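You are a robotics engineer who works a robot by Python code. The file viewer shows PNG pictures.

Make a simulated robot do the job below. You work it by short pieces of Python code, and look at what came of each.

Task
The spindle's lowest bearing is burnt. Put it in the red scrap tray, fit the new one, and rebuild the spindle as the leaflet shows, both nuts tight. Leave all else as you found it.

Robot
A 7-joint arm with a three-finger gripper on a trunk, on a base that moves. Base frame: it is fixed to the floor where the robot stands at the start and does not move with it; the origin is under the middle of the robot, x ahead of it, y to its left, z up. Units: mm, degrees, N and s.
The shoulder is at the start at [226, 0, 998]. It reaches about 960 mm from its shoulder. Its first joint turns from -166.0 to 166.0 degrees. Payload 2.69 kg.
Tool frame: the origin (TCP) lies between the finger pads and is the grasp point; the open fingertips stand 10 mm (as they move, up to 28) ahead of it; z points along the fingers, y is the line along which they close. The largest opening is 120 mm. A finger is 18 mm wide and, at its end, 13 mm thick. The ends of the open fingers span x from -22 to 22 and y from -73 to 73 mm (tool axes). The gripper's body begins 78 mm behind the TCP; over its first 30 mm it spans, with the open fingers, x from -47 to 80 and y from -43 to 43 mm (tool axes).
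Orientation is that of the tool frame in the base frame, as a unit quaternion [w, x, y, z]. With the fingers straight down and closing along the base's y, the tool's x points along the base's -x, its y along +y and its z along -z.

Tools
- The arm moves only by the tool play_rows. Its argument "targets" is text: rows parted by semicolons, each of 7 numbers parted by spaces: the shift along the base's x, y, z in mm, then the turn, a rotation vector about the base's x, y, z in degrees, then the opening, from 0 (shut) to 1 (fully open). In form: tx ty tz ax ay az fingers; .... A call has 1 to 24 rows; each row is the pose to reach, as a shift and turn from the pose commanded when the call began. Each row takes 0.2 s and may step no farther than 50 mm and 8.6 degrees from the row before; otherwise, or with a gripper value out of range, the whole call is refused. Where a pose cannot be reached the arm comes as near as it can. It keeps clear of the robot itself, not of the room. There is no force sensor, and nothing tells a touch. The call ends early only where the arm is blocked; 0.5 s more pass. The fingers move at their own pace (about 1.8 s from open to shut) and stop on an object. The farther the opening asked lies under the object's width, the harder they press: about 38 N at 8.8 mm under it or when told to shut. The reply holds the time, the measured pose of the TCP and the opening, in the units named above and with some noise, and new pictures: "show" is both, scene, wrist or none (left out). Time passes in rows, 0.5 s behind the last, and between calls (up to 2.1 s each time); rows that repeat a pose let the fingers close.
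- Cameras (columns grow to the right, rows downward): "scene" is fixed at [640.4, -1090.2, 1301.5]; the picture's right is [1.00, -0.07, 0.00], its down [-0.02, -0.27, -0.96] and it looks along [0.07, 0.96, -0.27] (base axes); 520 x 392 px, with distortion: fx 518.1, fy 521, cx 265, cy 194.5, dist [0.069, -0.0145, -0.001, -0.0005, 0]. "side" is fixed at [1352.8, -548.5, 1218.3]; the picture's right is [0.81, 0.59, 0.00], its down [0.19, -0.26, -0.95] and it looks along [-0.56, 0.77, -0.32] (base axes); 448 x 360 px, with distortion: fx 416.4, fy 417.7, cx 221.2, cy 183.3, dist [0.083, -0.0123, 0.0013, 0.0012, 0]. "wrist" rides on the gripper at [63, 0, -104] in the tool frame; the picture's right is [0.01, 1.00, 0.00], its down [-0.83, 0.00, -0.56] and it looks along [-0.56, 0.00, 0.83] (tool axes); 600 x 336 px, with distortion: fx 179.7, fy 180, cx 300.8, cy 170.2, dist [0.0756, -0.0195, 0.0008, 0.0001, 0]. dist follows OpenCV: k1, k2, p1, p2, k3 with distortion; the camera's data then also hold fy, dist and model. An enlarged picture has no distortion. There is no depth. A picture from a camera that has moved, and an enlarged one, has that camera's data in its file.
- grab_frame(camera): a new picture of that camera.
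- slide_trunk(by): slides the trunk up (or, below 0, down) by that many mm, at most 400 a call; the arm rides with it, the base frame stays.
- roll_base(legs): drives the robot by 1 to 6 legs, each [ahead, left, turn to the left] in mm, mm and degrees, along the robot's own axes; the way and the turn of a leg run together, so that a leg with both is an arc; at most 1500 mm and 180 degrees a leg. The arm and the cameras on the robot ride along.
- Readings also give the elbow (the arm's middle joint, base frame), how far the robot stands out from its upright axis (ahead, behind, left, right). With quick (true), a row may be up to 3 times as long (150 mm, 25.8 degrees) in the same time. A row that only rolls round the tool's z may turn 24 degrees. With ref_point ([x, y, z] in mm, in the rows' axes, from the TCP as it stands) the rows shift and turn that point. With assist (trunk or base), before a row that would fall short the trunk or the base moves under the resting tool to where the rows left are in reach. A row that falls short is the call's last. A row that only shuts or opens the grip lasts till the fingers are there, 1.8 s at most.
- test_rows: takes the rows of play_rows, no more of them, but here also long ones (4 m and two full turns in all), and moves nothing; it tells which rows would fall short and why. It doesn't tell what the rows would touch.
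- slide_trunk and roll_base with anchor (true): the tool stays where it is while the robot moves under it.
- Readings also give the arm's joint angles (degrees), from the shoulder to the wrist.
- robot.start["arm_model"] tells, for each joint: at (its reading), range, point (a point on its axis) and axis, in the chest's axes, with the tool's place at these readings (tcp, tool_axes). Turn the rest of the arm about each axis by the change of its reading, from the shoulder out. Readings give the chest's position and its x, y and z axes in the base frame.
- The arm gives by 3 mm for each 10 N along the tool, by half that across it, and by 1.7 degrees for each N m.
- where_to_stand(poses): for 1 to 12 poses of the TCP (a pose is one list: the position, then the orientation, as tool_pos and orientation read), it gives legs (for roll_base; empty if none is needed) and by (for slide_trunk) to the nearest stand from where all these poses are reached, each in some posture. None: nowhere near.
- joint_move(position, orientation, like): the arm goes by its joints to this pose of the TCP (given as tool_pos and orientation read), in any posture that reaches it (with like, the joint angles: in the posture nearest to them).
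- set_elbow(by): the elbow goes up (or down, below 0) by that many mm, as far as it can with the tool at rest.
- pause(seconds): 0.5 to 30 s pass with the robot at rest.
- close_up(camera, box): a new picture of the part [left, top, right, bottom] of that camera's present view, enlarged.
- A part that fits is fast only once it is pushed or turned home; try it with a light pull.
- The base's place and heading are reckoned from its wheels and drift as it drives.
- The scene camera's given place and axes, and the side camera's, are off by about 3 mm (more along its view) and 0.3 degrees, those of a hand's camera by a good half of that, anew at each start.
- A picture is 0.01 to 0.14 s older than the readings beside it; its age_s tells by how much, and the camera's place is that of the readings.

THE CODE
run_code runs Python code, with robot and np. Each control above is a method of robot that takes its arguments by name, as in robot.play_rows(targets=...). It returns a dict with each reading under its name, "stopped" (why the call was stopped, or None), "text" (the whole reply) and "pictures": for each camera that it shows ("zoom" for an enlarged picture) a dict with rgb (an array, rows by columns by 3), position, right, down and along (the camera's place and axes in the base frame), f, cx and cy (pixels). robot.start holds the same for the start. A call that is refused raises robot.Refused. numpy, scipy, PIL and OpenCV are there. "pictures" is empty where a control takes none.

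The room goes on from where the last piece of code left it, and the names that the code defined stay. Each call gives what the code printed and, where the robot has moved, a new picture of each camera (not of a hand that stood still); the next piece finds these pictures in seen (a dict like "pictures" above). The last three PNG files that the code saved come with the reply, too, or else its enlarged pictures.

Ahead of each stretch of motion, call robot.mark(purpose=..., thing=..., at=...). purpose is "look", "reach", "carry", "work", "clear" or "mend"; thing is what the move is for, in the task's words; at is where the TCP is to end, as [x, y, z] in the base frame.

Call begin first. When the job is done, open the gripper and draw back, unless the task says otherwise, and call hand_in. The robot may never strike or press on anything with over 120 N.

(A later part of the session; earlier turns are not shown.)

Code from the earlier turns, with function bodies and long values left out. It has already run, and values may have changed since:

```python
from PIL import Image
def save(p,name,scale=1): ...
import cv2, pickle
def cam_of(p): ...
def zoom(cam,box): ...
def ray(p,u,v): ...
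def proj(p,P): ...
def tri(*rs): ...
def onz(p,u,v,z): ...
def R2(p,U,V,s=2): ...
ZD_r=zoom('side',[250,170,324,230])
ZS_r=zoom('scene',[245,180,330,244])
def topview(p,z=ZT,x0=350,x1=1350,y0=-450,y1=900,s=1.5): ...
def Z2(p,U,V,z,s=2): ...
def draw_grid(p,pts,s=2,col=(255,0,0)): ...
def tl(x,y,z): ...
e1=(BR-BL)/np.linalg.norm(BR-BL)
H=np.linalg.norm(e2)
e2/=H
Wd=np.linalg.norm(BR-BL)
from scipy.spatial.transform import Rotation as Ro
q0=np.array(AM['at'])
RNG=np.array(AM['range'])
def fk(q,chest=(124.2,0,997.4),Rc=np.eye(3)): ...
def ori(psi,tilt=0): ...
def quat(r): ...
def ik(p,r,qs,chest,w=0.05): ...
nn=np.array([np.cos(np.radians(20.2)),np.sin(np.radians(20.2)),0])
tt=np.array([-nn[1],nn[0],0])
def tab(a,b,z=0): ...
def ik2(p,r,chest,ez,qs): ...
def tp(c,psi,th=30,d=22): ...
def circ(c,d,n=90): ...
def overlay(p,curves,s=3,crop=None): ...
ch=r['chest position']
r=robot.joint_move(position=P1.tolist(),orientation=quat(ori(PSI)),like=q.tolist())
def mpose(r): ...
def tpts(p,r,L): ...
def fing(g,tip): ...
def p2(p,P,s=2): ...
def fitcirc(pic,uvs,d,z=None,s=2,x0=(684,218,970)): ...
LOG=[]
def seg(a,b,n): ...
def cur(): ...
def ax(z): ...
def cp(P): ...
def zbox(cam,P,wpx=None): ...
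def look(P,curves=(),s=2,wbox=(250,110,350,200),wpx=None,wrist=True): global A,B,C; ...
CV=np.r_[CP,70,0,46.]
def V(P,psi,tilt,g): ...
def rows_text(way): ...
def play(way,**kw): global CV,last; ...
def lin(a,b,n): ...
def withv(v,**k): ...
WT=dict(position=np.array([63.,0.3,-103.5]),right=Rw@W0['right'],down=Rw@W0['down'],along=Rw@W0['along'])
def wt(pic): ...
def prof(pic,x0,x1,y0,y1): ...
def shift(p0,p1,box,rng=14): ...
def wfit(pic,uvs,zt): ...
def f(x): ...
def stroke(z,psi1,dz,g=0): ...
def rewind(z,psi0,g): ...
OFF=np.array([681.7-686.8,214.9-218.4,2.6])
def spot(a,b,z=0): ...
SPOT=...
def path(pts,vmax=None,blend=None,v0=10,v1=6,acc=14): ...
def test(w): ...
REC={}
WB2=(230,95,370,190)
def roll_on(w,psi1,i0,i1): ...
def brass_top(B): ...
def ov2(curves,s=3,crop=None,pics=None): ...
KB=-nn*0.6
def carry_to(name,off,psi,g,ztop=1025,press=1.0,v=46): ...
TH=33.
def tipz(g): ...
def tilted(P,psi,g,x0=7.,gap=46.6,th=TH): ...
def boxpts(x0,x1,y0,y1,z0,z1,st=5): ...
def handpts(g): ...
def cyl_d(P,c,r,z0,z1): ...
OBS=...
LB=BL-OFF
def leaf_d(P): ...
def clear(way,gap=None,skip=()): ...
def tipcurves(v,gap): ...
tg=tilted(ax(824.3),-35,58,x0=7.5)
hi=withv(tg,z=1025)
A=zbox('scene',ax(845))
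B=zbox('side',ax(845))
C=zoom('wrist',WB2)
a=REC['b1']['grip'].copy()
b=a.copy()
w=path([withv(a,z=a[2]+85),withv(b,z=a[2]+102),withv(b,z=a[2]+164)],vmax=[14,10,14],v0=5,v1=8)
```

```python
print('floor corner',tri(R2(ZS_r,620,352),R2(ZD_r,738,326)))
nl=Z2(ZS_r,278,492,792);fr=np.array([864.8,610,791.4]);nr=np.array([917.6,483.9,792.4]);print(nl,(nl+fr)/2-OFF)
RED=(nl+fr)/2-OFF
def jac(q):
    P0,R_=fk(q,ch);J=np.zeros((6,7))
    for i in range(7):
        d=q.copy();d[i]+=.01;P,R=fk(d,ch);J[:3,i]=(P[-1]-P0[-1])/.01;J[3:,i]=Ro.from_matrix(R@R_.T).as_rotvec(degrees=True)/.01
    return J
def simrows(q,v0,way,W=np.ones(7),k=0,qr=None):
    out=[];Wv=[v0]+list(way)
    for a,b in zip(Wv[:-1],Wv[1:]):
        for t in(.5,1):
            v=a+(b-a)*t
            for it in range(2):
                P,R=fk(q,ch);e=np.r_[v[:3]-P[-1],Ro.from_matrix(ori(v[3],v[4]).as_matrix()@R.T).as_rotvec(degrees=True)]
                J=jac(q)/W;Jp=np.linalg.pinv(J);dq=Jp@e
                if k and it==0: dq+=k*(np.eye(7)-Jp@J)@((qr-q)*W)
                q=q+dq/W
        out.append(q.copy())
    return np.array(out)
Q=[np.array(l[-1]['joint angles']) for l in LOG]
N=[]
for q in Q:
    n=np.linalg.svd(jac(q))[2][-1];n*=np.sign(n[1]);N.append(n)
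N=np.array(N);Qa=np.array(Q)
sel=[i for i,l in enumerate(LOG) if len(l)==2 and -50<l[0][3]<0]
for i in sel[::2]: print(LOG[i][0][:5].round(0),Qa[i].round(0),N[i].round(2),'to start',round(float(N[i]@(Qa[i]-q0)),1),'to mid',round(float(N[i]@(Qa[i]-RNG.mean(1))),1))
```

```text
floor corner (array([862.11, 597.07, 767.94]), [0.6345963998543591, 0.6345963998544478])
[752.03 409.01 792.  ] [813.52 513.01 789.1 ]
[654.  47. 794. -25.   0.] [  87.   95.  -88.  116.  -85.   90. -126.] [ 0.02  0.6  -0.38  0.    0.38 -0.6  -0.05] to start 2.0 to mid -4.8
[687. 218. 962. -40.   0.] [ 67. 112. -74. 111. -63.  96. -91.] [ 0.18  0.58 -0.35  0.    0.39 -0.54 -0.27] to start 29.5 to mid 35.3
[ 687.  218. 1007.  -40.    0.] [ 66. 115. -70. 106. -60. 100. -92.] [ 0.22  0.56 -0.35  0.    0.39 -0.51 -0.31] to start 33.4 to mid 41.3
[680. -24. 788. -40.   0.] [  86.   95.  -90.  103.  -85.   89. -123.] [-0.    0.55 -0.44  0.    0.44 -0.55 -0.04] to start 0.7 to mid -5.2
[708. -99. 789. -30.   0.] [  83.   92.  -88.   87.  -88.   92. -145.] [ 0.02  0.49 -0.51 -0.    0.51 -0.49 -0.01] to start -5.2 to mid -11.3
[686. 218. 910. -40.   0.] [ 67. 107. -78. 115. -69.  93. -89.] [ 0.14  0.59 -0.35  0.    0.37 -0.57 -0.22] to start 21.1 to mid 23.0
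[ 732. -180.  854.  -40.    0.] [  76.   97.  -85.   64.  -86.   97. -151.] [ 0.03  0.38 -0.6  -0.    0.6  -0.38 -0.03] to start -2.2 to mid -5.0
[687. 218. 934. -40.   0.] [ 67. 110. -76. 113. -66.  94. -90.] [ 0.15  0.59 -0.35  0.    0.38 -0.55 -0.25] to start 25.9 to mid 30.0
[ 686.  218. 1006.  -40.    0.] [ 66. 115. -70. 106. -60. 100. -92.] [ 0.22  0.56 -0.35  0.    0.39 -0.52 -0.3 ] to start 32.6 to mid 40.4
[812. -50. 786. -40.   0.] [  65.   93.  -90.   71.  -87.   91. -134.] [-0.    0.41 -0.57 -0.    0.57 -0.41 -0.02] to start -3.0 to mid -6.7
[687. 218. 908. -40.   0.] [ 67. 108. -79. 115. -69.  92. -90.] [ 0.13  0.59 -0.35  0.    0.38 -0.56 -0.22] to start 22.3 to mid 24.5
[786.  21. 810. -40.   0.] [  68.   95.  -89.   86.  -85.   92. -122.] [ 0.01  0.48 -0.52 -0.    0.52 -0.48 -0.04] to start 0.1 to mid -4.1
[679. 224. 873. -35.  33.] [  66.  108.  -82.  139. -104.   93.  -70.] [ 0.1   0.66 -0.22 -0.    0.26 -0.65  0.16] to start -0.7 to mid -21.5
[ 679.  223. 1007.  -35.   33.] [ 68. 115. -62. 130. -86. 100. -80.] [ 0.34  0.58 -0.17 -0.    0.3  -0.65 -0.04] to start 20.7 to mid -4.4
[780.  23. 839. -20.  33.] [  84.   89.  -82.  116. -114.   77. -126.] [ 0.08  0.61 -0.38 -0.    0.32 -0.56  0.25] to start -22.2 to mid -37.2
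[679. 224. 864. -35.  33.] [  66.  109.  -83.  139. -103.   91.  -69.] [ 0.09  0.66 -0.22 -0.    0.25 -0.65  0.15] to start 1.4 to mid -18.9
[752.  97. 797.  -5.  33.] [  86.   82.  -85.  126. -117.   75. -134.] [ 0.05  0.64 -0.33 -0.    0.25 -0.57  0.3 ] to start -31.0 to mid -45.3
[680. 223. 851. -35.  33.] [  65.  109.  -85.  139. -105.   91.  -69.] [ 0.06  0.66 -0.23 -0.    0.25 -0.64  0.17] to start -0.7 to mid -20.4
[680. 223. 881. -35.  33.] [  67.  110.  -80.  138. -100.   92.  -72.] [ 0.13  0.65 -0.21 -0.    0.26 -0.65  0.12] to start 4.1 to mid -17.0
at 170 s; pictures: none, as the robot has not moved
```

```python
L2=[l for l in LOG if len(l)==2]
for i in range(len(L2)-26,len(L2)-1):
    a,b=L2[i][0].copy(),L2[i+1][0].copy()
    if np.linalg.norm(a[:3]-b[:3])<5: continue
    zt=max(a[2],b[2],1025) if np.linalg.norm(a[:2]-b[:2])>20 else None
    way=lin(a,b,6) if zt is None else lin(a,withv(a,z=zt),4)+lin(withv(a,z=zt),withv(b,z=zt),5)+lin(withv(b,z=zt),b,4)
    q=simrows(np.array(L2[i][1]['joint angles']),a,way)[-1]
    print(b[:5].round(0),'pred elbow',fk(q,ch)[0][3].round(0),'real',np.round(L2[i+1][1]['elbow']))
```

```text
[687. 218. 934. -40.   0.] pred elbow [ 430.  -34. 1132.] real [ 433.  -36. 1132.]
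[ 686.  218. 1006.  -40.    0.] pred elbow [ 427.  -21. 1162.] real [ 428.  -19. 1161.]
[812. -50. 786. -40.   0.] pred elbow [ 450.  -52. 1016.] real [ 449.  -53. 1018.]
[687. 218. 908. -40.   0.] pred elbow [ 435.  -39. 1114.] real [ 431.  -40. 1119.]
[ 686.  218. 1030.  -40.    0.] pred elbow [ 427.  -16. 1169.] real [ 424.  -16. 1169.]
[786.  21. 810. -40.   0.] pred elbow [ 434.  -60. 1034.] real [ 438.  -59. 1033.]
[679. 224. 873. -35.  33.] pred elbow [ 426.  -19. 1165.] real [ 439.  -36. 1112.]
[ 679.  223. 1007.  -35.   33.] pred elbow [ 417.  -26. 1162.] real [ 414.  -27. 1164.]
[780.  23. 839. -20.  33.] pred elbow [339. -95. 988.] real [338. -95. 988.]
[679. 224. 864. -35.  33.] pred elbow [ 441.  -34. 1117.] real [ 439.  -34. 1111.]
[ 679.  224. 1014.  -35.   33.] pred elbow [ 411.  -23. 1172.] real [ 409.  -20. 1167.]
[752.  97. 797.  -5.  33.] pred elbow [328. -94. 951.] real [327. -93. 942.]
[680. 223. 851. -35.  33.] pred elbow [ 444.  -35. 1110.] real [ 440.  -34. 1108.]
[680. 223. 881. -35.  33.] pred elbow [ 436.  -34. 1125.] real [ 432.  -35. 1115.]
[ 679.  223. 1015.  -35.   33.] pred elbow [ 412.  -24. 1170.] real [ 411.  -23. 1170.]
at 170 s; pictures: none, as the robot has not moved
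```

```python
def segd(a,b,P):
    t=np.clip((P-a)@(b-a)/((b-a)@(b-a)),0,1);return np.linalg.norm(a+t[:,None]*(b-a)-P,axis=1).min()
SH=np.array([ax(z) for z in np.arange(850,973,10.)]+[ax(972)])
LF=np.array([LB+e1*u+e2*v for u in np.linspace(0,Wd,30) for v in np.linspace(0,H,20)])
def armclear(qs):
    ds=[];dl=[]
    for q in qs:
        P,_=fk(q,ch)
        ds.append(min(segd(P[3],P[5],SH)-55,segd(P[1],P[3],SH)-60,np.linalg.norm(SH-P[3],axis=1).min()-85)-8)
        dl.append(min(segd(P[3],P[5],LF)-55,np.linalg.norm(LF-P[3],axis=1).min()-85))
    return round(min(ds)),round(min(dl))
qn=np.array(last['joint angles'])
NEW=np.array([1061.1,293.5,0])-OFF*[1,1,0]
for psi in(-35,-50,-20):
    t1=tilted(RED*[1,1,0]+[0,0,775],psi,0,7.5)
    w=path([withv(CV,z=1032),withv(t1,z=960),t1],vmax=[20,40,35],blend=[(12,50),(110,90)],v1=3,acc=9)
    qs=simrows(qn,CV,w);print('red',psi,len(w),qs[-1].round(0),fk(qs[-1],ch)[0][3].round(0),armclear(qs),test(w))
    for psi2 in(-35,-20):
        t2=tilted(NEW+[0,0,775],psi2,60,7.5)
        w2=lin(t1,withv(t1,z=870),2)+lin(withv(t1,z=870),withv(t2,z=870),8)+lin(withv(t2,z=870),t2,2)
        q2=simrows(qs[-1],t1,w2);print('   new',psi2,q2[-1].round(0),fk(q2[-1],ch)[0][[3,5]].round(0).tolist(),armclear(q2))
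```

```text
red -35 16 [   7.  107. -106.   93. -103.   90.  -59.] [ 616.  253. 1093.] (51, 242) every row is in reach
   new -35 [  11.   97. -108.   42. -104.   71. -108.] [[626.0, 227.0, 1030.0], [954.0, 376.0, 1000.0]] (-8, 77)
   new -20 [  18.   98. -105.   53. -103.   64. -119.] [[617.0, 179.0, 1036.0], [937.0, 344.0, 1000.0]] (-7, 52)
red -50 16 [   1.  106. -108.   84.  -97.   95.  -50.] [ 617.  284. 1087.] (57, 245) every row is in reach
   new -35 [  10.   97. -109.   42. -102.   70. -108.] [[626.0, 228.0, 1033.0], [954.0, 376.0, 1000.0]] (-6, 77)
   new -20 [  18.   98. -107.   53. -102.   64. -119.] [[617.0, 180.0, 1040.0], [937.0, 344.0, 1000.0]] (-5, 52)
red -20 16 [  13.  106. -104.  100. -108.   84.  -70.] [ 614.  217. 1092.] (47, 241) every row is in reach
   new -35 [  11.   96. -106.   42. -105.   71. -108.] [[626.0, 226.0, 1027.0], [954.0, 376.0, 1000.0]] (-10, 77)
   new -20 [  19.   97. -104.   53. -105.   65. -119.] [[618.0, 178.0, 1033.0], [937.0, 344.0, 1000.0]] (-10, 52)
at 170 s; pictures: scene, wrist, side
```

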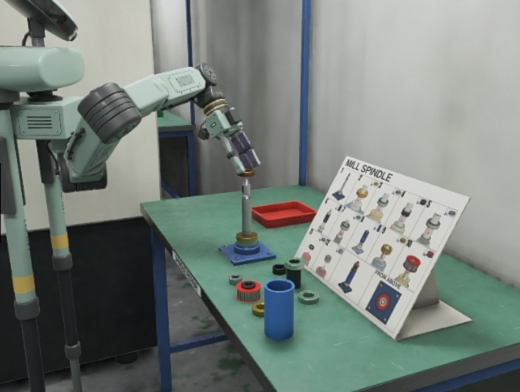

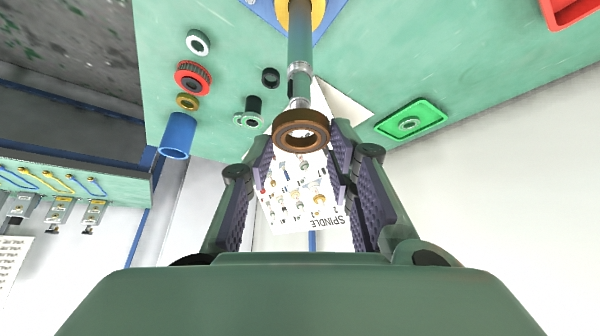

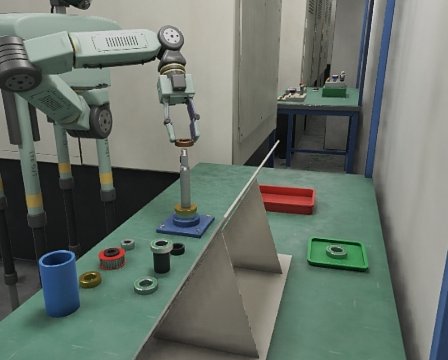

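```python
t1=tilted(RED*[1,1,0]+[0,0,775.5],-35,0,7.5)
w=path([withv(CV,z=1032),withv(t1,z=960),t1],vmax=[20,40,35],blend=[(12,50),(110,90)],v1=3,acc=9);w+=[w[-1]]
print(clear(w,46))
robot.mark(purpose='carry',thing='burnt bearing to the red scrap tray',at=t1[:3].tolist())
play(w)
look(RED*[1,1,0]+[0,0,790],wbox=WB2)
```

```text
{'shaft19': 32.2, 'shaft16': 22.0, 'key': 37.8, 'table': 6.9}
t 173.4 cmd [806.4 518.  802.7 -35.   33.    0. ] err [0.2 1.1 0.1] rot [ 0.11 -0.03  0.2 ] gap 46.0 q [8, 104, -102, 93, -105, 94, -61] el [619, 248, 1067]
at 173 s; pictures: scene, wrist, side, a.png, b.png, c.png
```

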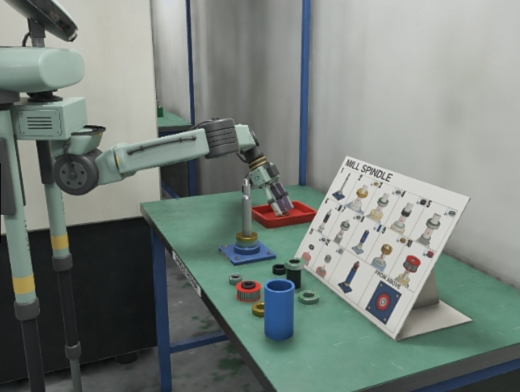

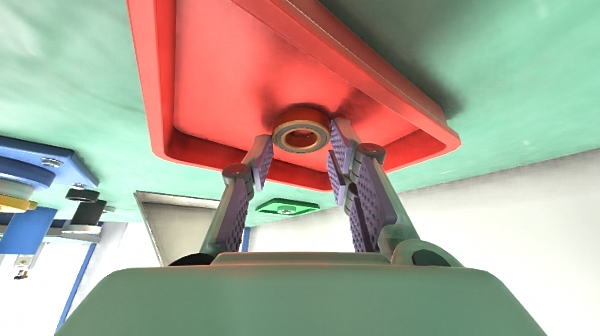

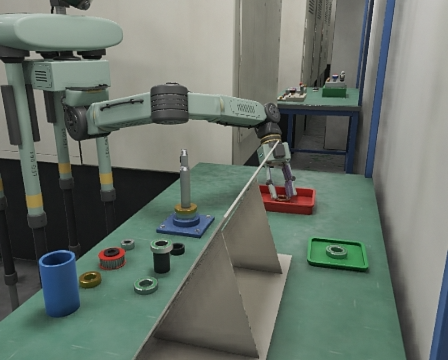

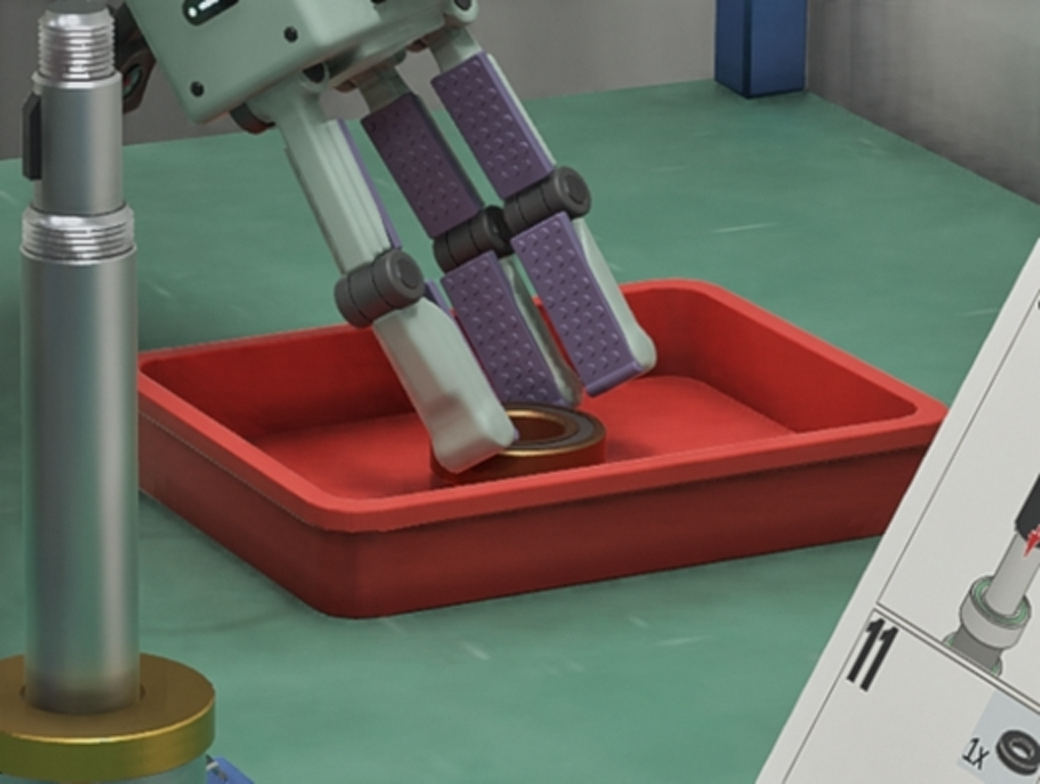

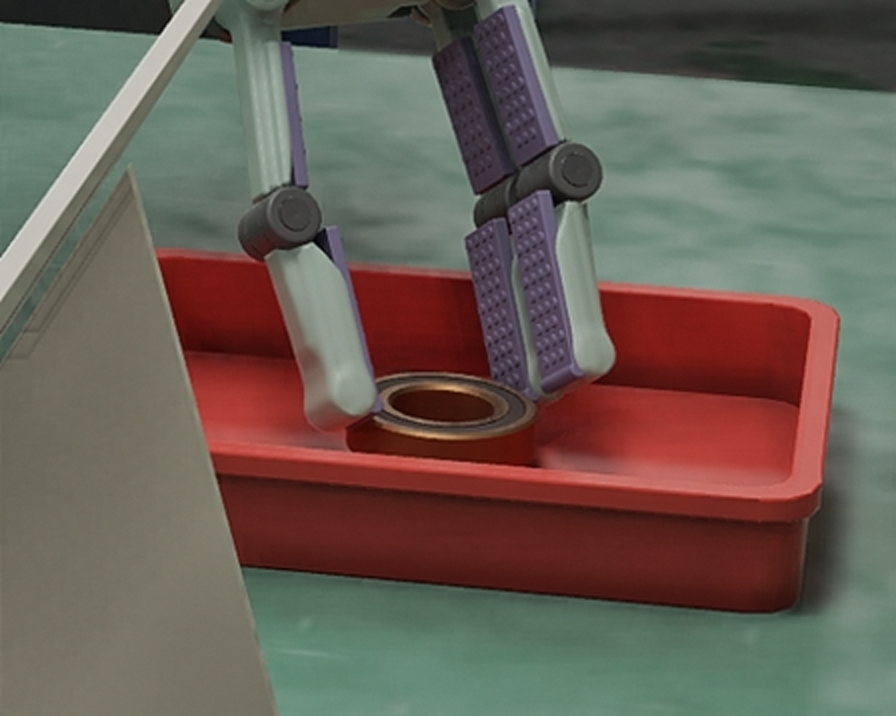

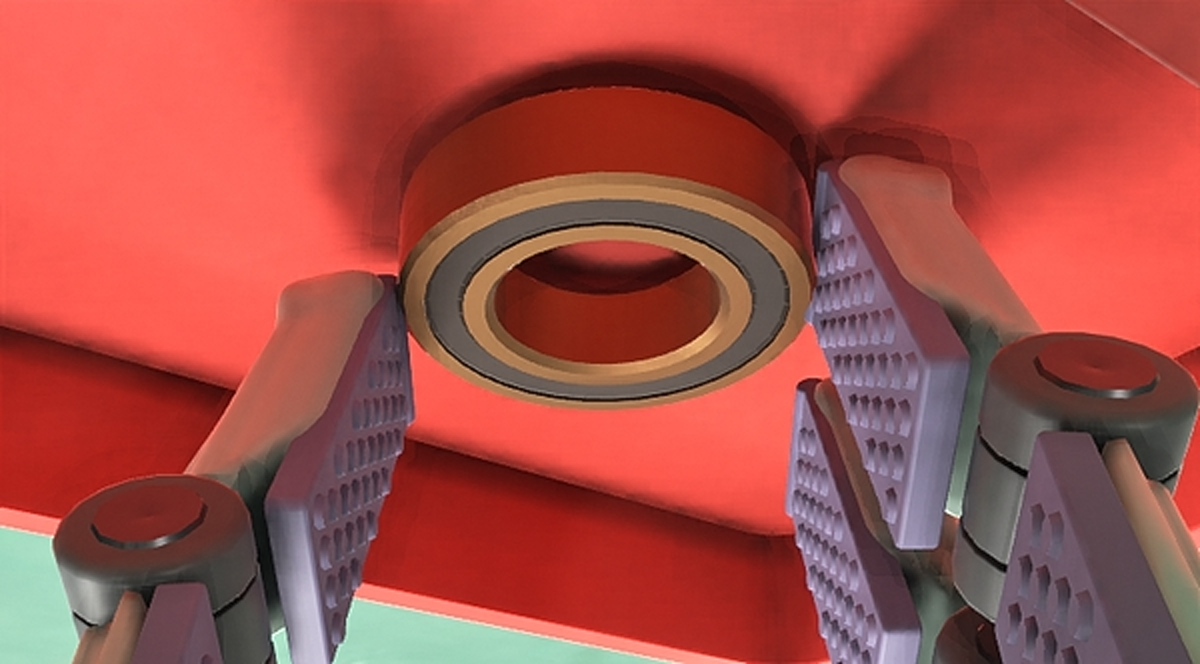

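```python
play([withv(CV,z=CV[2]-3),withv(CV,z=CV[2]-3),withv(CV,z=CV[2]-3,g=62)])
Cr=zoom('wrist',WB2)
robot.mark(purpose='clear',thing='burnt bearing',at=(CV[:3]+[0,0,75]).tolist())
play(path([withv(CV,z=CV[2]+75)],vmax=[40],v1=15))
Wf=robot.grab_frame(camera='wrist')['pictures']['wrist']
u,v=proj(Wf,NEW+[0,0,776])[0];print(u,v)
Cn=zoom('wrist',[u-50,v-28,u+50,v+28]);save(Cn,'a.png',2);save(Cr,'b.png')
ZD_g=zoom('side',[300,222,374,282]);save(ZD_g,'c.png',2)
```

```text
t 174.3 cmd [806.4 518.  799.7 -35.   33.   62. ] err [0.7 0.7 0.3] rot [ 0.21 -0.06  0.23] gap 61.9 q [8, 104, -102, 93, -106, 94, -61] el [614, 247, 1067]
t 175.6 cmd [806.4 518.  874.7 -35.   33.   62. ] err [ 1.1 -1.8 -1.6] rot [ 0.04 -0.12  0.32] gap 61.9 q [9, 110, -97, 92, -100, 97, -65] el [610, 241, 1104]
287.5152547365413 185.6032610023529
at 176 s; pictures: scene, wrist, side, a.png, b.png, c.png
```

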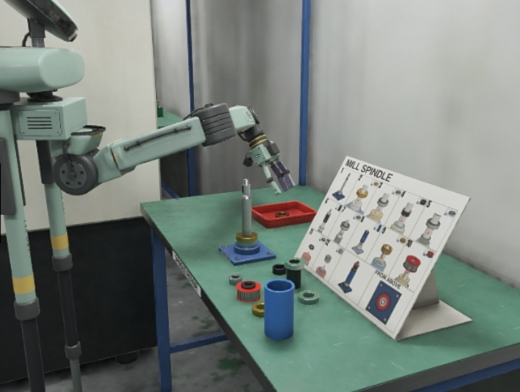

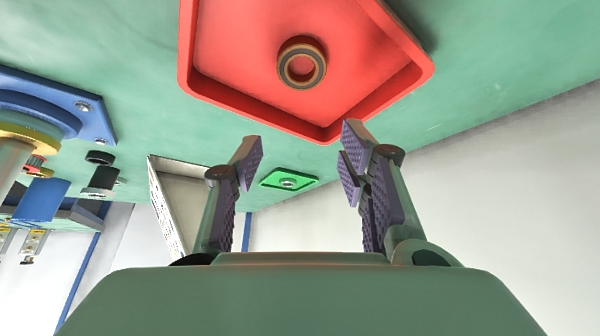

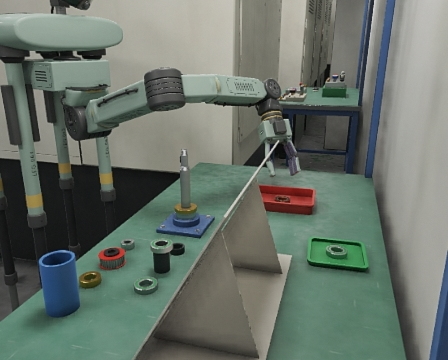

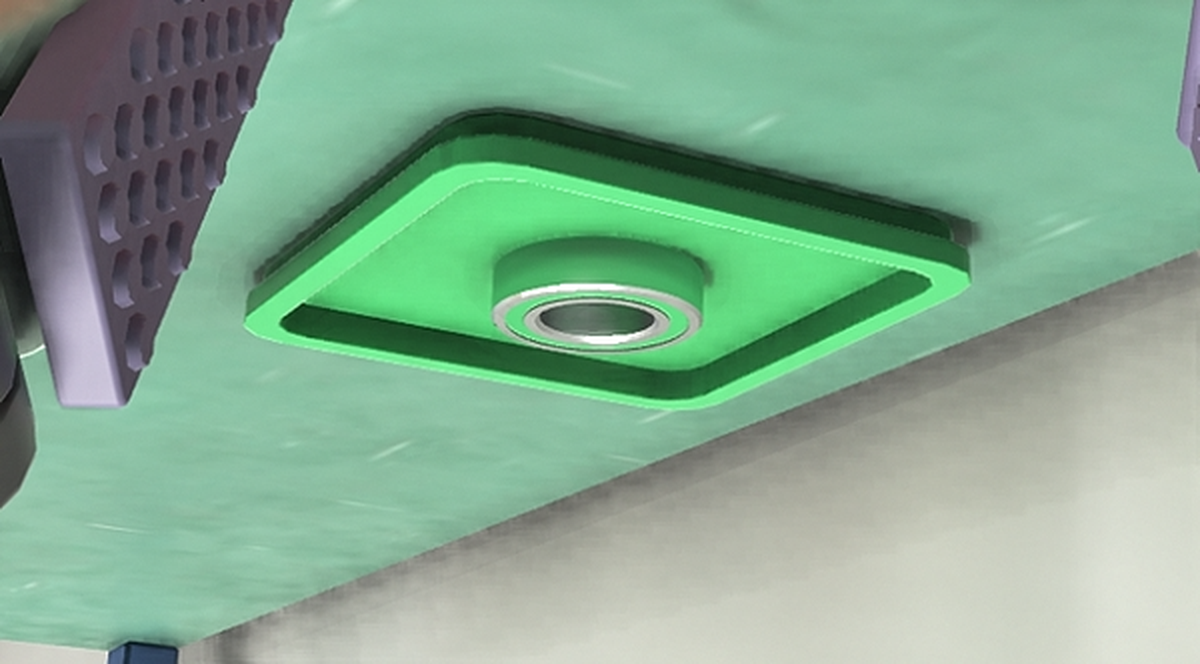

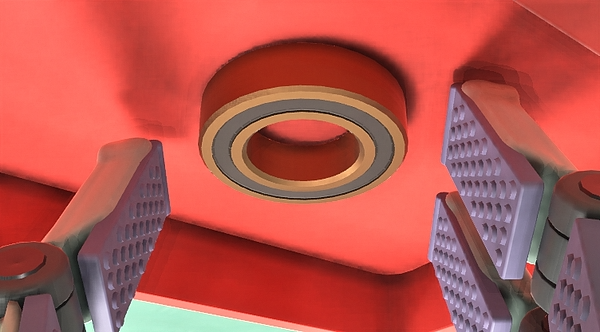

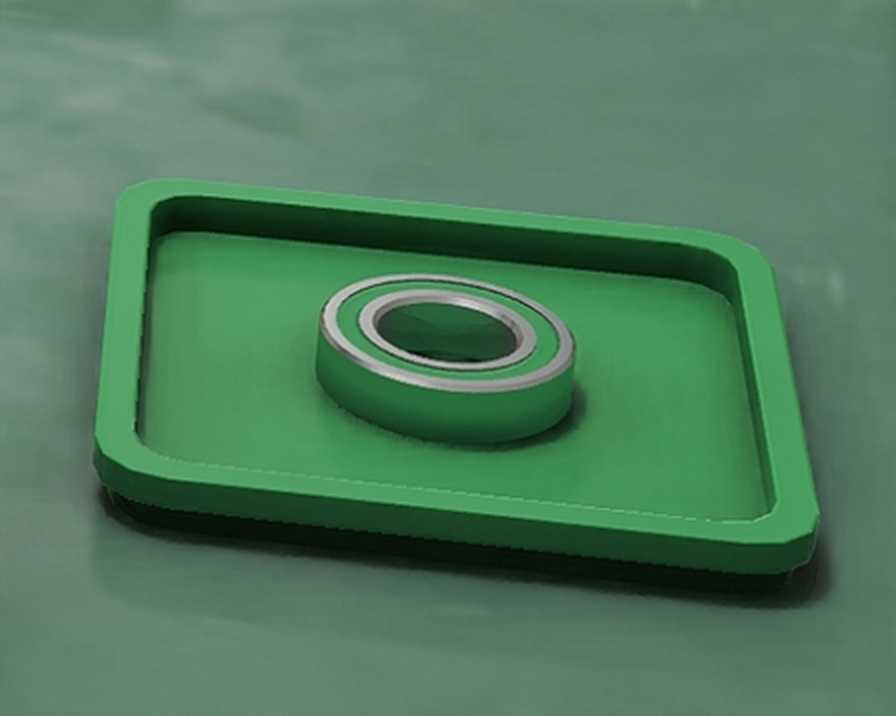

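```python
def rr_(pic,U,Vv,s=2):
    o,d=R2(pic,U,Vv,s);return o-OFF,d
X,e=tri(R2(Cn,597,317),rr_(ZD_g,448,329));print(X,e)
for z in(774,776,778): print(z,Z2(ZD_g,448,329,z+OFF[2])-OFF,Z2(Cn,597,317,z))
NEW=Z2(ZD_g,448,329,776+OFF[2])-OFF
for uv in[(150,192),(745,250),(775,525),(130,455)]:
    P=Z2(ZD_g,*uv,773+OFF[2])-OFF-NEW;print('rim',round(P@nn,1),round(P@tt,1))
NEW[2]=0
qn=np.array(last['joint angles'])
for psi in(-25,-35):
    t2=tilted(NEW+[0,0,773],psi,60,7.5);h2=withv(t2,z=t2[2]+45)
    for ez in(1110,1130):
        q,e=ik2(h2[:3],ori(psi,TH),ch,ez,np.array([8,112,-135,48,-70,55,-115.]))
        qs=[qn+(q-qn)*s for s in np.linspace(0,1,9)]
        q2=simrows(q,h2,lin(h2,t2,3))
        print(psi,ez,q.round(0),round(e,1),fk(q,ch)[0][3].round(0),armclear(qs),'down',q2[-1].round(0),fk(q2[-1],ch)[0][3].round(0),armclear(q2))
        print('    ',[fk(x,ch)[0][-1].round(0).tolist() for x in qs[::2]])
    print(clear([h2,t2]))
```

```text
[1064.78  298.8   773.71] [0.9412544330167413, 0.9412544330167133]
774 [1065.25  299.71  774.  ] [1062.31  299.81  774.  ]
776 [1066.57  295.89  776.  ] [1057.76  303.49  776.  ]
778 [1067.9   292.06  778.  ] [1053.21  307.17  778.  ]
rim -58.9 50.9
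rim 55.4 56.5
rim 57.1 -54.8
rim -54.0 -60.3
-25 1110 [   9.  112. -135.   49.  -72.   56. -118.] 0.0 [ 609.  229. 1110.] (65, 68) down [   9.  109. -137.   50.  -74.   53. -115.] [ 615.  230. 1090.] (42, 65)
     [[807.0, 516.0, 884.0], [863.0, 482.0, 841.0], [924.0, 434.0, 817.0], [991.0, 372.0, 816.0], [1059.0, 300.0, 845.0]]
-25 1130 [   5.  115. -147.   49.  -61.   52. -120.] 0.0 [ 606.  248. 1123.] (71, 70) down [   5.  112. -149.   50.  -63.   48. -117.] [ 613.  249. 1103.] (57, 67)
     [[807.0, 516.0, 884.0], [855.0, 481.0, 828.0], [914.0, 431.0, 798.0], [984.0, 370.0, 801.0], [1059.0, 300.0, 845.0]]
{'table': 5.4}
-35 1110 [   2.  111. -147.   41.  -63.   60. -113.] 0.0 [ 613.  269. 1101.] (64, 86) down [   1.  108. -148.   42.  -64.   56. -110.] [ 619.  269. 1082.] (46, 84)
     [[807.0, 516.0, 884.0], [859.0, 478.0, 827.0], [919.0, 426.0, 796.0], [987.0, 365.0, 800.0], [1059.0, 301.0, 845.0]]
-35 1130 [   2.  111. -147.   41.  -63.   60. -113.] 0.0 [ 613.  269. 1101.] (64, 86) down [   1.  108. -148.   42.  -64.   56. -110.] [ 619.  269. 1082.] (46, 84)
     [[807.0, 516.0, 884.0], [859.0, 478.0, 827.0], [919.0, 426.0, 797.0], [987.0, 365.0, 800.0], [1059.0, 301.0, 845.0]]
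{'table': 5.4}
at 176 s; pictures: none, as the robot has not moved
```

```python
NEW=np.array([1065.3,299.2,0])
t2=tilted(NEW+[0,0,771],-25,60,7.5);h2=withv(t2,z=t2[2]+22)
w=path([withv(t2,z=CV[2]+10),h2],vmax=[44,30],blend=[(90,45)],v1=6)
for ez in(1170,1190,1205):
    q,e=ik2(CV[:3],ori(CV[3],CV[4]),ch,ez,qn);qs=simrows(q,CV,w+[t2])
    print(ez,q.round(0),qs[-1].round(0),fk(qs[-1],ch)[0][3].round(0),armclear(qs))
print(len(w),clear(w))
```

```text
1170 [   5.  121. -111.   92.  -89.   85.  -63.] [  14.  101. -116.   50.  -95.   62. -113.] [ 620.  202. 1054.] (8, 64)
1190 [   4.  124. -115.   92.  -85.   81.  -63.] [  13.  103. -120.   50.  -91.   60. -113.] [ 619.  207. 1063.] (16, 65)
1205 [   4.  124. -115.   92.  -85.   81.  -63.] [  13.  103. -120.   50.  -91.   60. -113.] [ 619.  207. 1063.] (16, 65)
11 {'table': 25.4}
at 176 s; pictures: none, as the robot has not moved
```

```python
h2=withv(t2,z=890,g=60)
w=path([h2],vmax=[44],v0=15,v1=8)
qs=simrows(qn,CV,w);print(qs[-1].round(0),fk(qs[-1],ch)[0][3].round(0),armclear(qs),test(w),clear(w))
assert armclear(qs)[0]>30
robot.mark(purpose='reach',thing='new bearing',at=t2[:3].tolist())
play(w)
r=robot.set_elbow(by=90);print(r['text'])
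last=r
Cn=zoom('wrist',(230,30,370,125));save(Cn,'a.png',2)
```

```text
[  16.  102.  -99.   48. -104.   74. -120.] [ 617.  199. 1067.] (27, 79) every row is in reach {}
Traceback (most recent call last):
  File "code64", line 5, in <module>
    assert armclear(qs)[0]>30
           ^^^^^^^^^^^^^^^^^^
AssertionError
at 176 s; pictures: scene, wrist, side
```

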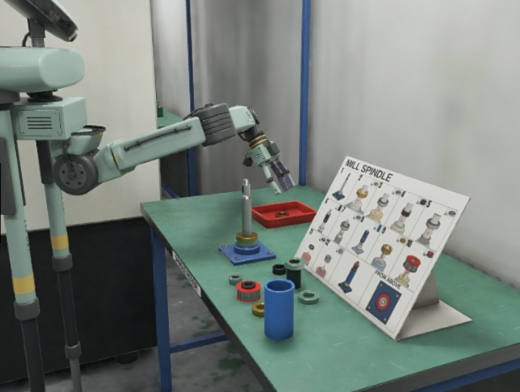

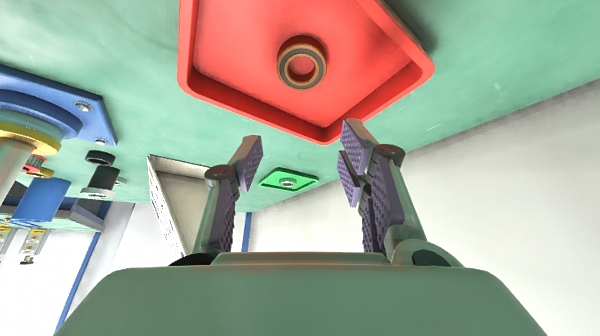

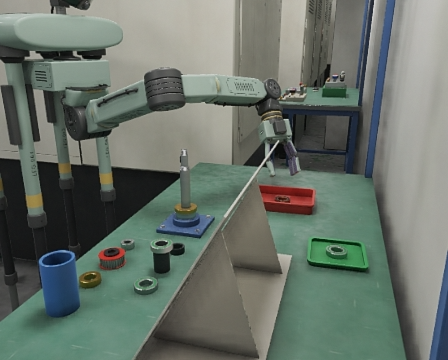

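```python
for zh in(880,900,920):
    h2=withv(t2,z=zh,g=62)
    for ez in(1130,1145):
        q,e=ik2(h2[:3],ori(-25,TH),ch,ez,np.array([8,112,-135,48,-70,55,-115.]))
        qs=[qn+(q-qn)*s for s in np.linspace(0,1,13)]
        q2=simrows(q,h2,lin(h2,t2,4))
        print(zh,ez,q.round(0),armclear(qs),'min z',round(min(fk(x,ch)[0][-1][2] for x in qs)),'down',q2[-1].round(0),fk(q2[-1],ch)[0][3].round(0),armclear(q2))
```

```text
880 1130 [   7.  116. -139.   48.  -66.   57. -121.] (71, 83) min z 824 down [   7.  110. -143.   50.  -69.   50. -115.] [ 614.  240. 1097.] (49, 70)
880 1145 [   5.  117. -147.   48.  -58.   54. -123.] (71, 84) min z 812 down [   4.  112. -150.   50.  -62.   48. -117.] [ 612.  253. 1105.] (59, 71)
900 1130 [   9.  115. -133.   47.  -70.   61. -122.] (71, 91) min z 842 down [   8.  109. -138.   50.  -74.   53. -114.] [ 615.  232. 1091.] (42, 69)
900 1145 [   4.  119. -147.   47.  -57.   56. -124.] (71, 93) min z 820 down [   4.  112. -151.   50.  -61.   47. -117.] [ 612.  254. 1105.] (60, 71)
920 1130 [  10.  115. -128.   45.  -73.   64. -123.] (71, 101) min z 856 down [  10.  108. -133.   50.  -79.   54. -114.] [ 616.  225. 1084.] (36, 68)
920 1145 [   6.  118. -142.   45.  -60.   59. -125.] (71, 103) min z 836 down [   5.  111. -147.   50.  -65.   49. -116.] [ 613.  247. 1101.] (54, 71)
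at 176 s; pictures: none, as the robot has not moved
```

```python
h2=withv(t2,z=900,g=62)
q,e=ik2(h2[:3],ori(-25,TH),ch,1134,np.array([8,112,-135,48,-70,55,-115.]))
robot.mark(purpose='reach',thing='new bearing',at=t2[:3].tolist())
last=robot.joint_move(position=h2[:3].tolist(),orientation=quat(ori(-25,TH)),like=q.tolist());print(last['text']);CV=h2.copy()
Wf=robot.grab_frame(camera='wrist')['pictures']['wrist']
u,v=proj(Wf,NEW+[0,0,775])[0];print(u,v)
Cn=zoom('wrist',[u-50,max(0,v-28),u+50,max(0,v-28)+56]);save(Cn,'a.png',2)
```

```text
time_s: 177.5
tool_pos: [1058.0, 303.7, 900.0]
orientation: [0.277, 0.206, 0.936, -0.061]
finger_gap: 61.9
joint angles: [11.4, 113.0, -123.4, 46.4, -78.5, 65.0, -121.5]
elbow: [606.3, 221.2, 1110.8]
trunk travel left (down, up): [-566.0, 47.0]
robot x, y, heading: [39.3, 257.8, 0.1]
stands out: [1065.0, 306.0, 306.0, 306.0]
chest position: [167.7, 259.7, 987.8]
chest axes: [[1.0, 0.0027, 0.0], [-0.0027, 1.0, 0.0], [0.0, 0.0, 1.0]]
299.54028371003585 50.04188138460631
at 177 s; pictures: scene, wrist, side, a.png
```

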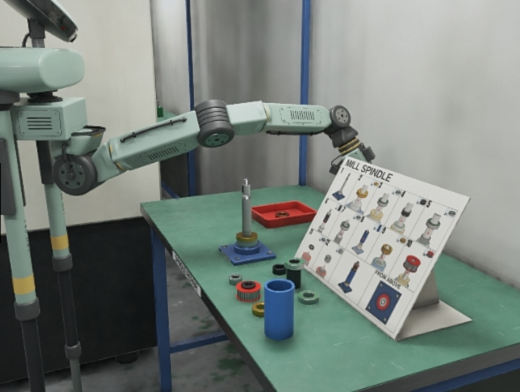

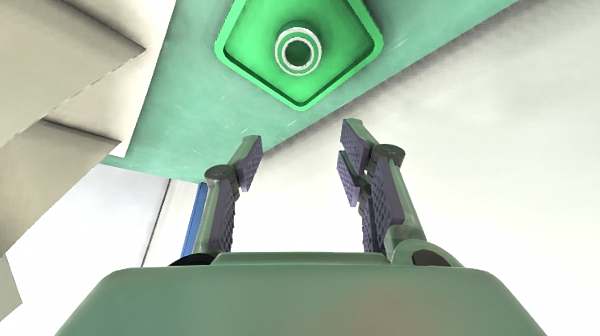

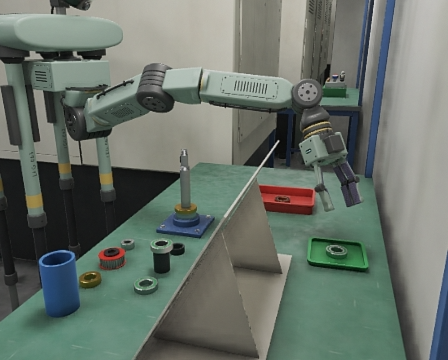

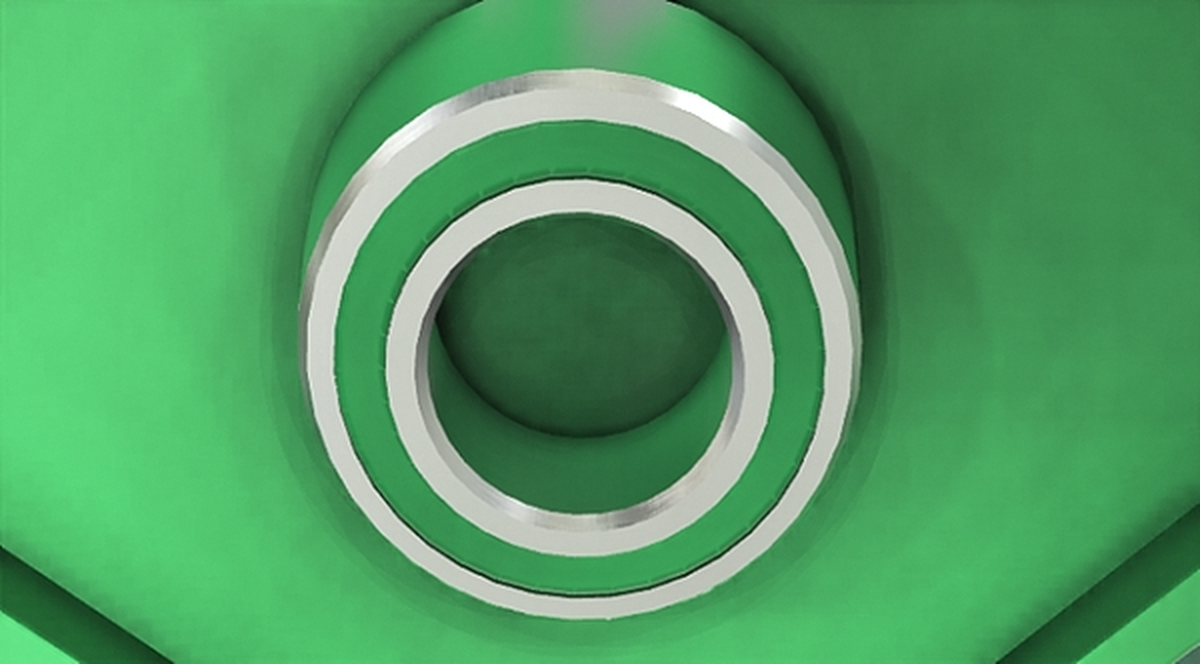

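```python
def wcam(pic,p,ro):
    d=dict(pic);d['position']=p+ro.apply(WT['position'])
    for k in('right','down','along'): d[k]=ro.apply(WT[k])
    return d
ref=wfit(REC['b3']['C'],[(608,227),(608,558),(422,392),(796,392)],15.5);print('ref',ref)
p,ro=mpose(last)
wc=wcam(Cn,p,ori(-25,TH))
pts=[(578,120),(581,594),(335,355),(823,355)]
print(fitcirc(wc,pts,ref[2],None,x0=(1065,299,775)))
for z in(773,775,777): print(z,fitcirc(wc,pts,None,z,x0=(1065,299,40)))
last=robot.set_elbow(by=25);print(last['joint angles'],last['elbow'],last['tool_pos'],last['chest position'])
ch=last['chest position'];qn=np.array(last['joint angles'])
q2=simrows(qn,CV,lin(CV,t2,4));print(q2[-1].round(0),fk(q2[-1],ch)[0][3].round(0),armclear(q2))
```

```text
ref [-1.01  0.11 39.56]
(array([1066.7 ,  295.78,  778.33]), np.float64(0.022988598049437314))
773 (array([1070.03,  294.13,   40.77]), np.float64(0.02367340152064301))
775 (array([1068.78,  294.75,   40.32]), np.float64(0.023409175617487676))
777 (array([1067.53,  295.37,   39.86]), np.float64(0.02314494971137293))
[6.8, 117.7, -140.0, 46.6, -62.9, 58.9, -123.5] [597.6, 243.9, 1131.4] [1058.2, 304.0, 900.2] [167.8, 259.7, 987.9]
[   6.  112. -144.   51.  -67.   50. -116.] [ 613.  242. 1095.] (48, 70)
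at 178 s; pictures: scene, wrist, side
```

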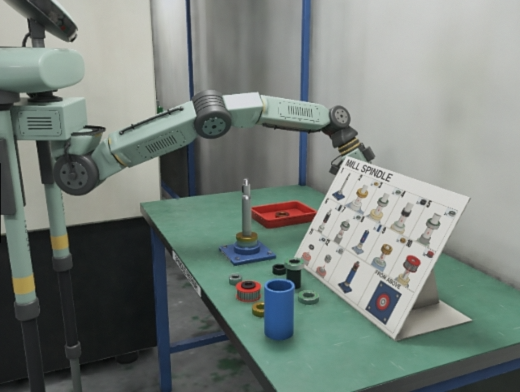

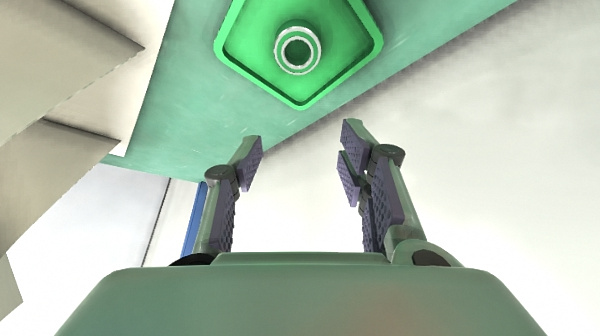

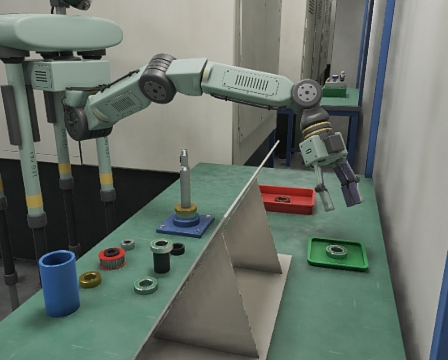

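```python
NEW=np.array([1067.3,295.6,0])
t2=tilted(NEW+[0,0,773.5],-25,58,7.5)
w=path([withv(t2,z=t2[2]+40),t2],vmax=[35,18],blend=[15],v1=4);print(test(w))
play(w)
C=zoom('wrist',WB2);B=zbox('side',NEW+[0,0,785]);save(B,'b.png',2)
def pair(p0,p1,name='a.png',s=2,crop=(150,10,450,250)):
    x0,y0,x1,y1=crop
    im=np.hstack([cv2.resize(p['rgb'][y0:y1,x0:x1],None,fx=s,fy=s,interpolation=cv2.INTER_CUBIC) for p in(p0,p1)])
    for y in range(0,im.shape[0],40): im[y,::6]=(255,255,0)
    Image.fromarray(im).save(name)
pair(REC['b1']['C0'],C);save(C,'c.png',2)
```

```text
every row is in reach
t 179.9 cmd [1059.4  299.3  800.7  -25.    33.    58. ] err [ 0.6 -0.5 -0.2] rot [-0.04 -0.19  0.19] gap 57.7 q [12, 106, -125, 50, -85, 58, -115] el [618, 213, 1068]
at 180 s; pictures: scene, wrist, side, b.png, a.png, c.png
```

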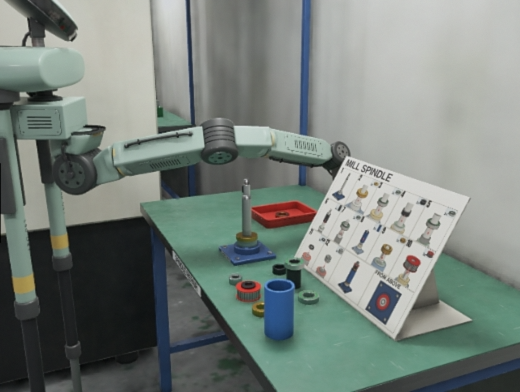

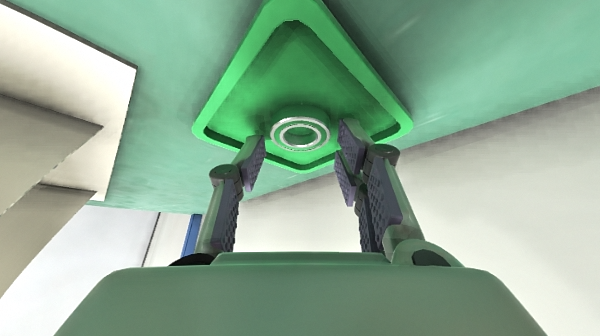

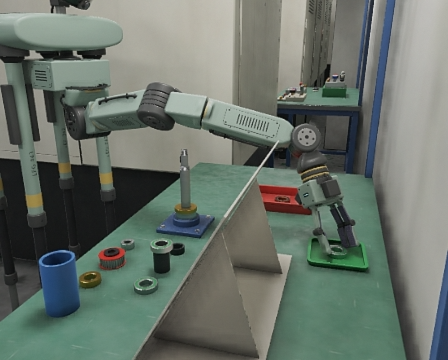

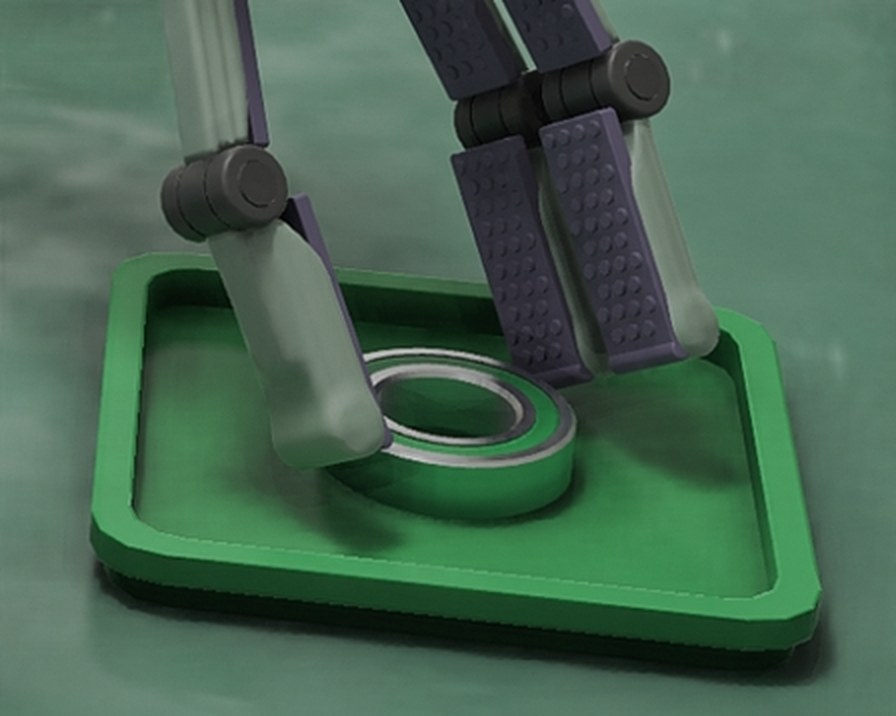

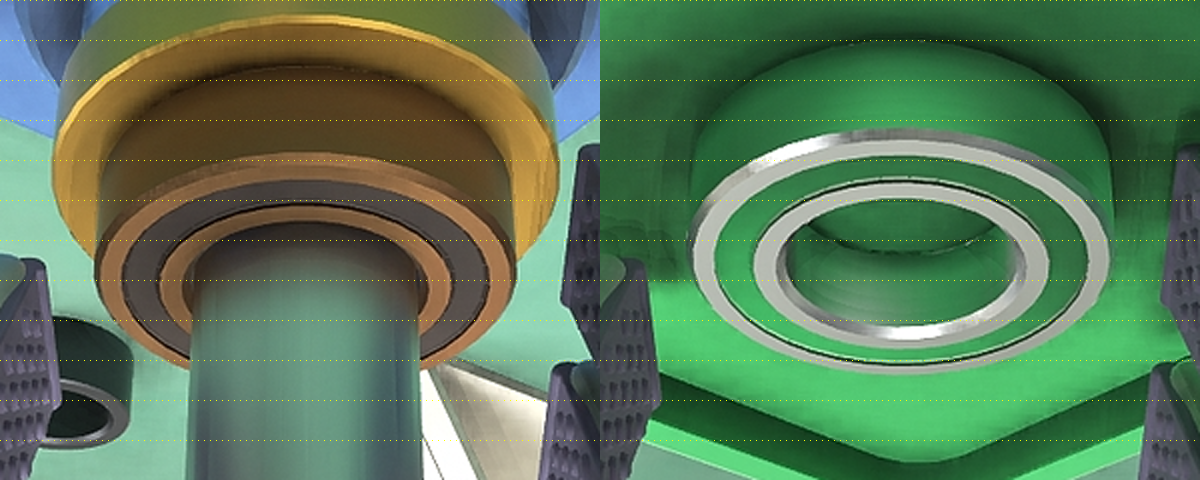

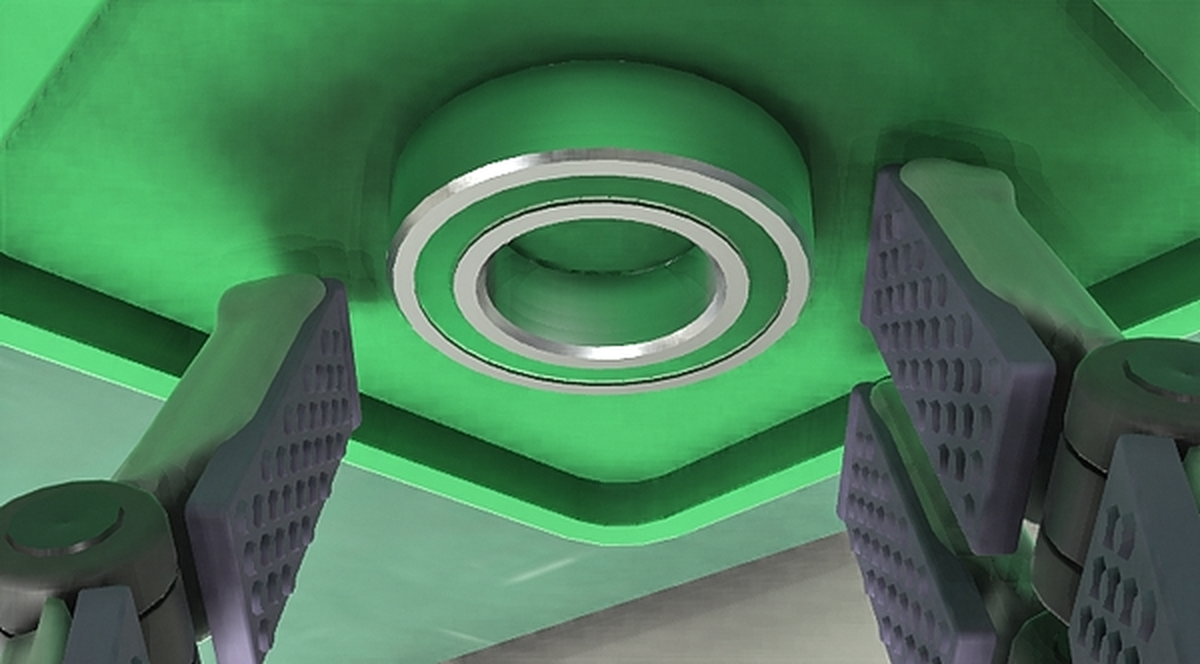

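```python
def hy(psi): return np.array([np.cos(np.radians(psi)),np.sin(np.radians(psi)),0]),np.array([-np.sin(np.radians(psi)),np.cos(np.radians(psi)),0])
h,y=hy(-25);a=CV.copy();a[:3]+=-1.8*h-0.7*y+[0,0,-2.0]
play([a])
C=zoom('wrist',WB2);B=zbox('side',NEW+[0,0,785]);save(B,'b.png',2)
pair(REC['b1']['C0'],C);save(C,'c.png',2)
```

```text
t 180.4 cmd [1057.5  299.4  798.7  -25.    33.    58. ] err [ 0.7 -0.9  1.1] rot [-0.04 -0.19  0.19] gap 57.7 q [13, 106, -126, 51, -85, 58, -114] el [614, 212, 1068]
at 180 s; pictures: scene, wrist, side, b.png, a.png, c.png
```

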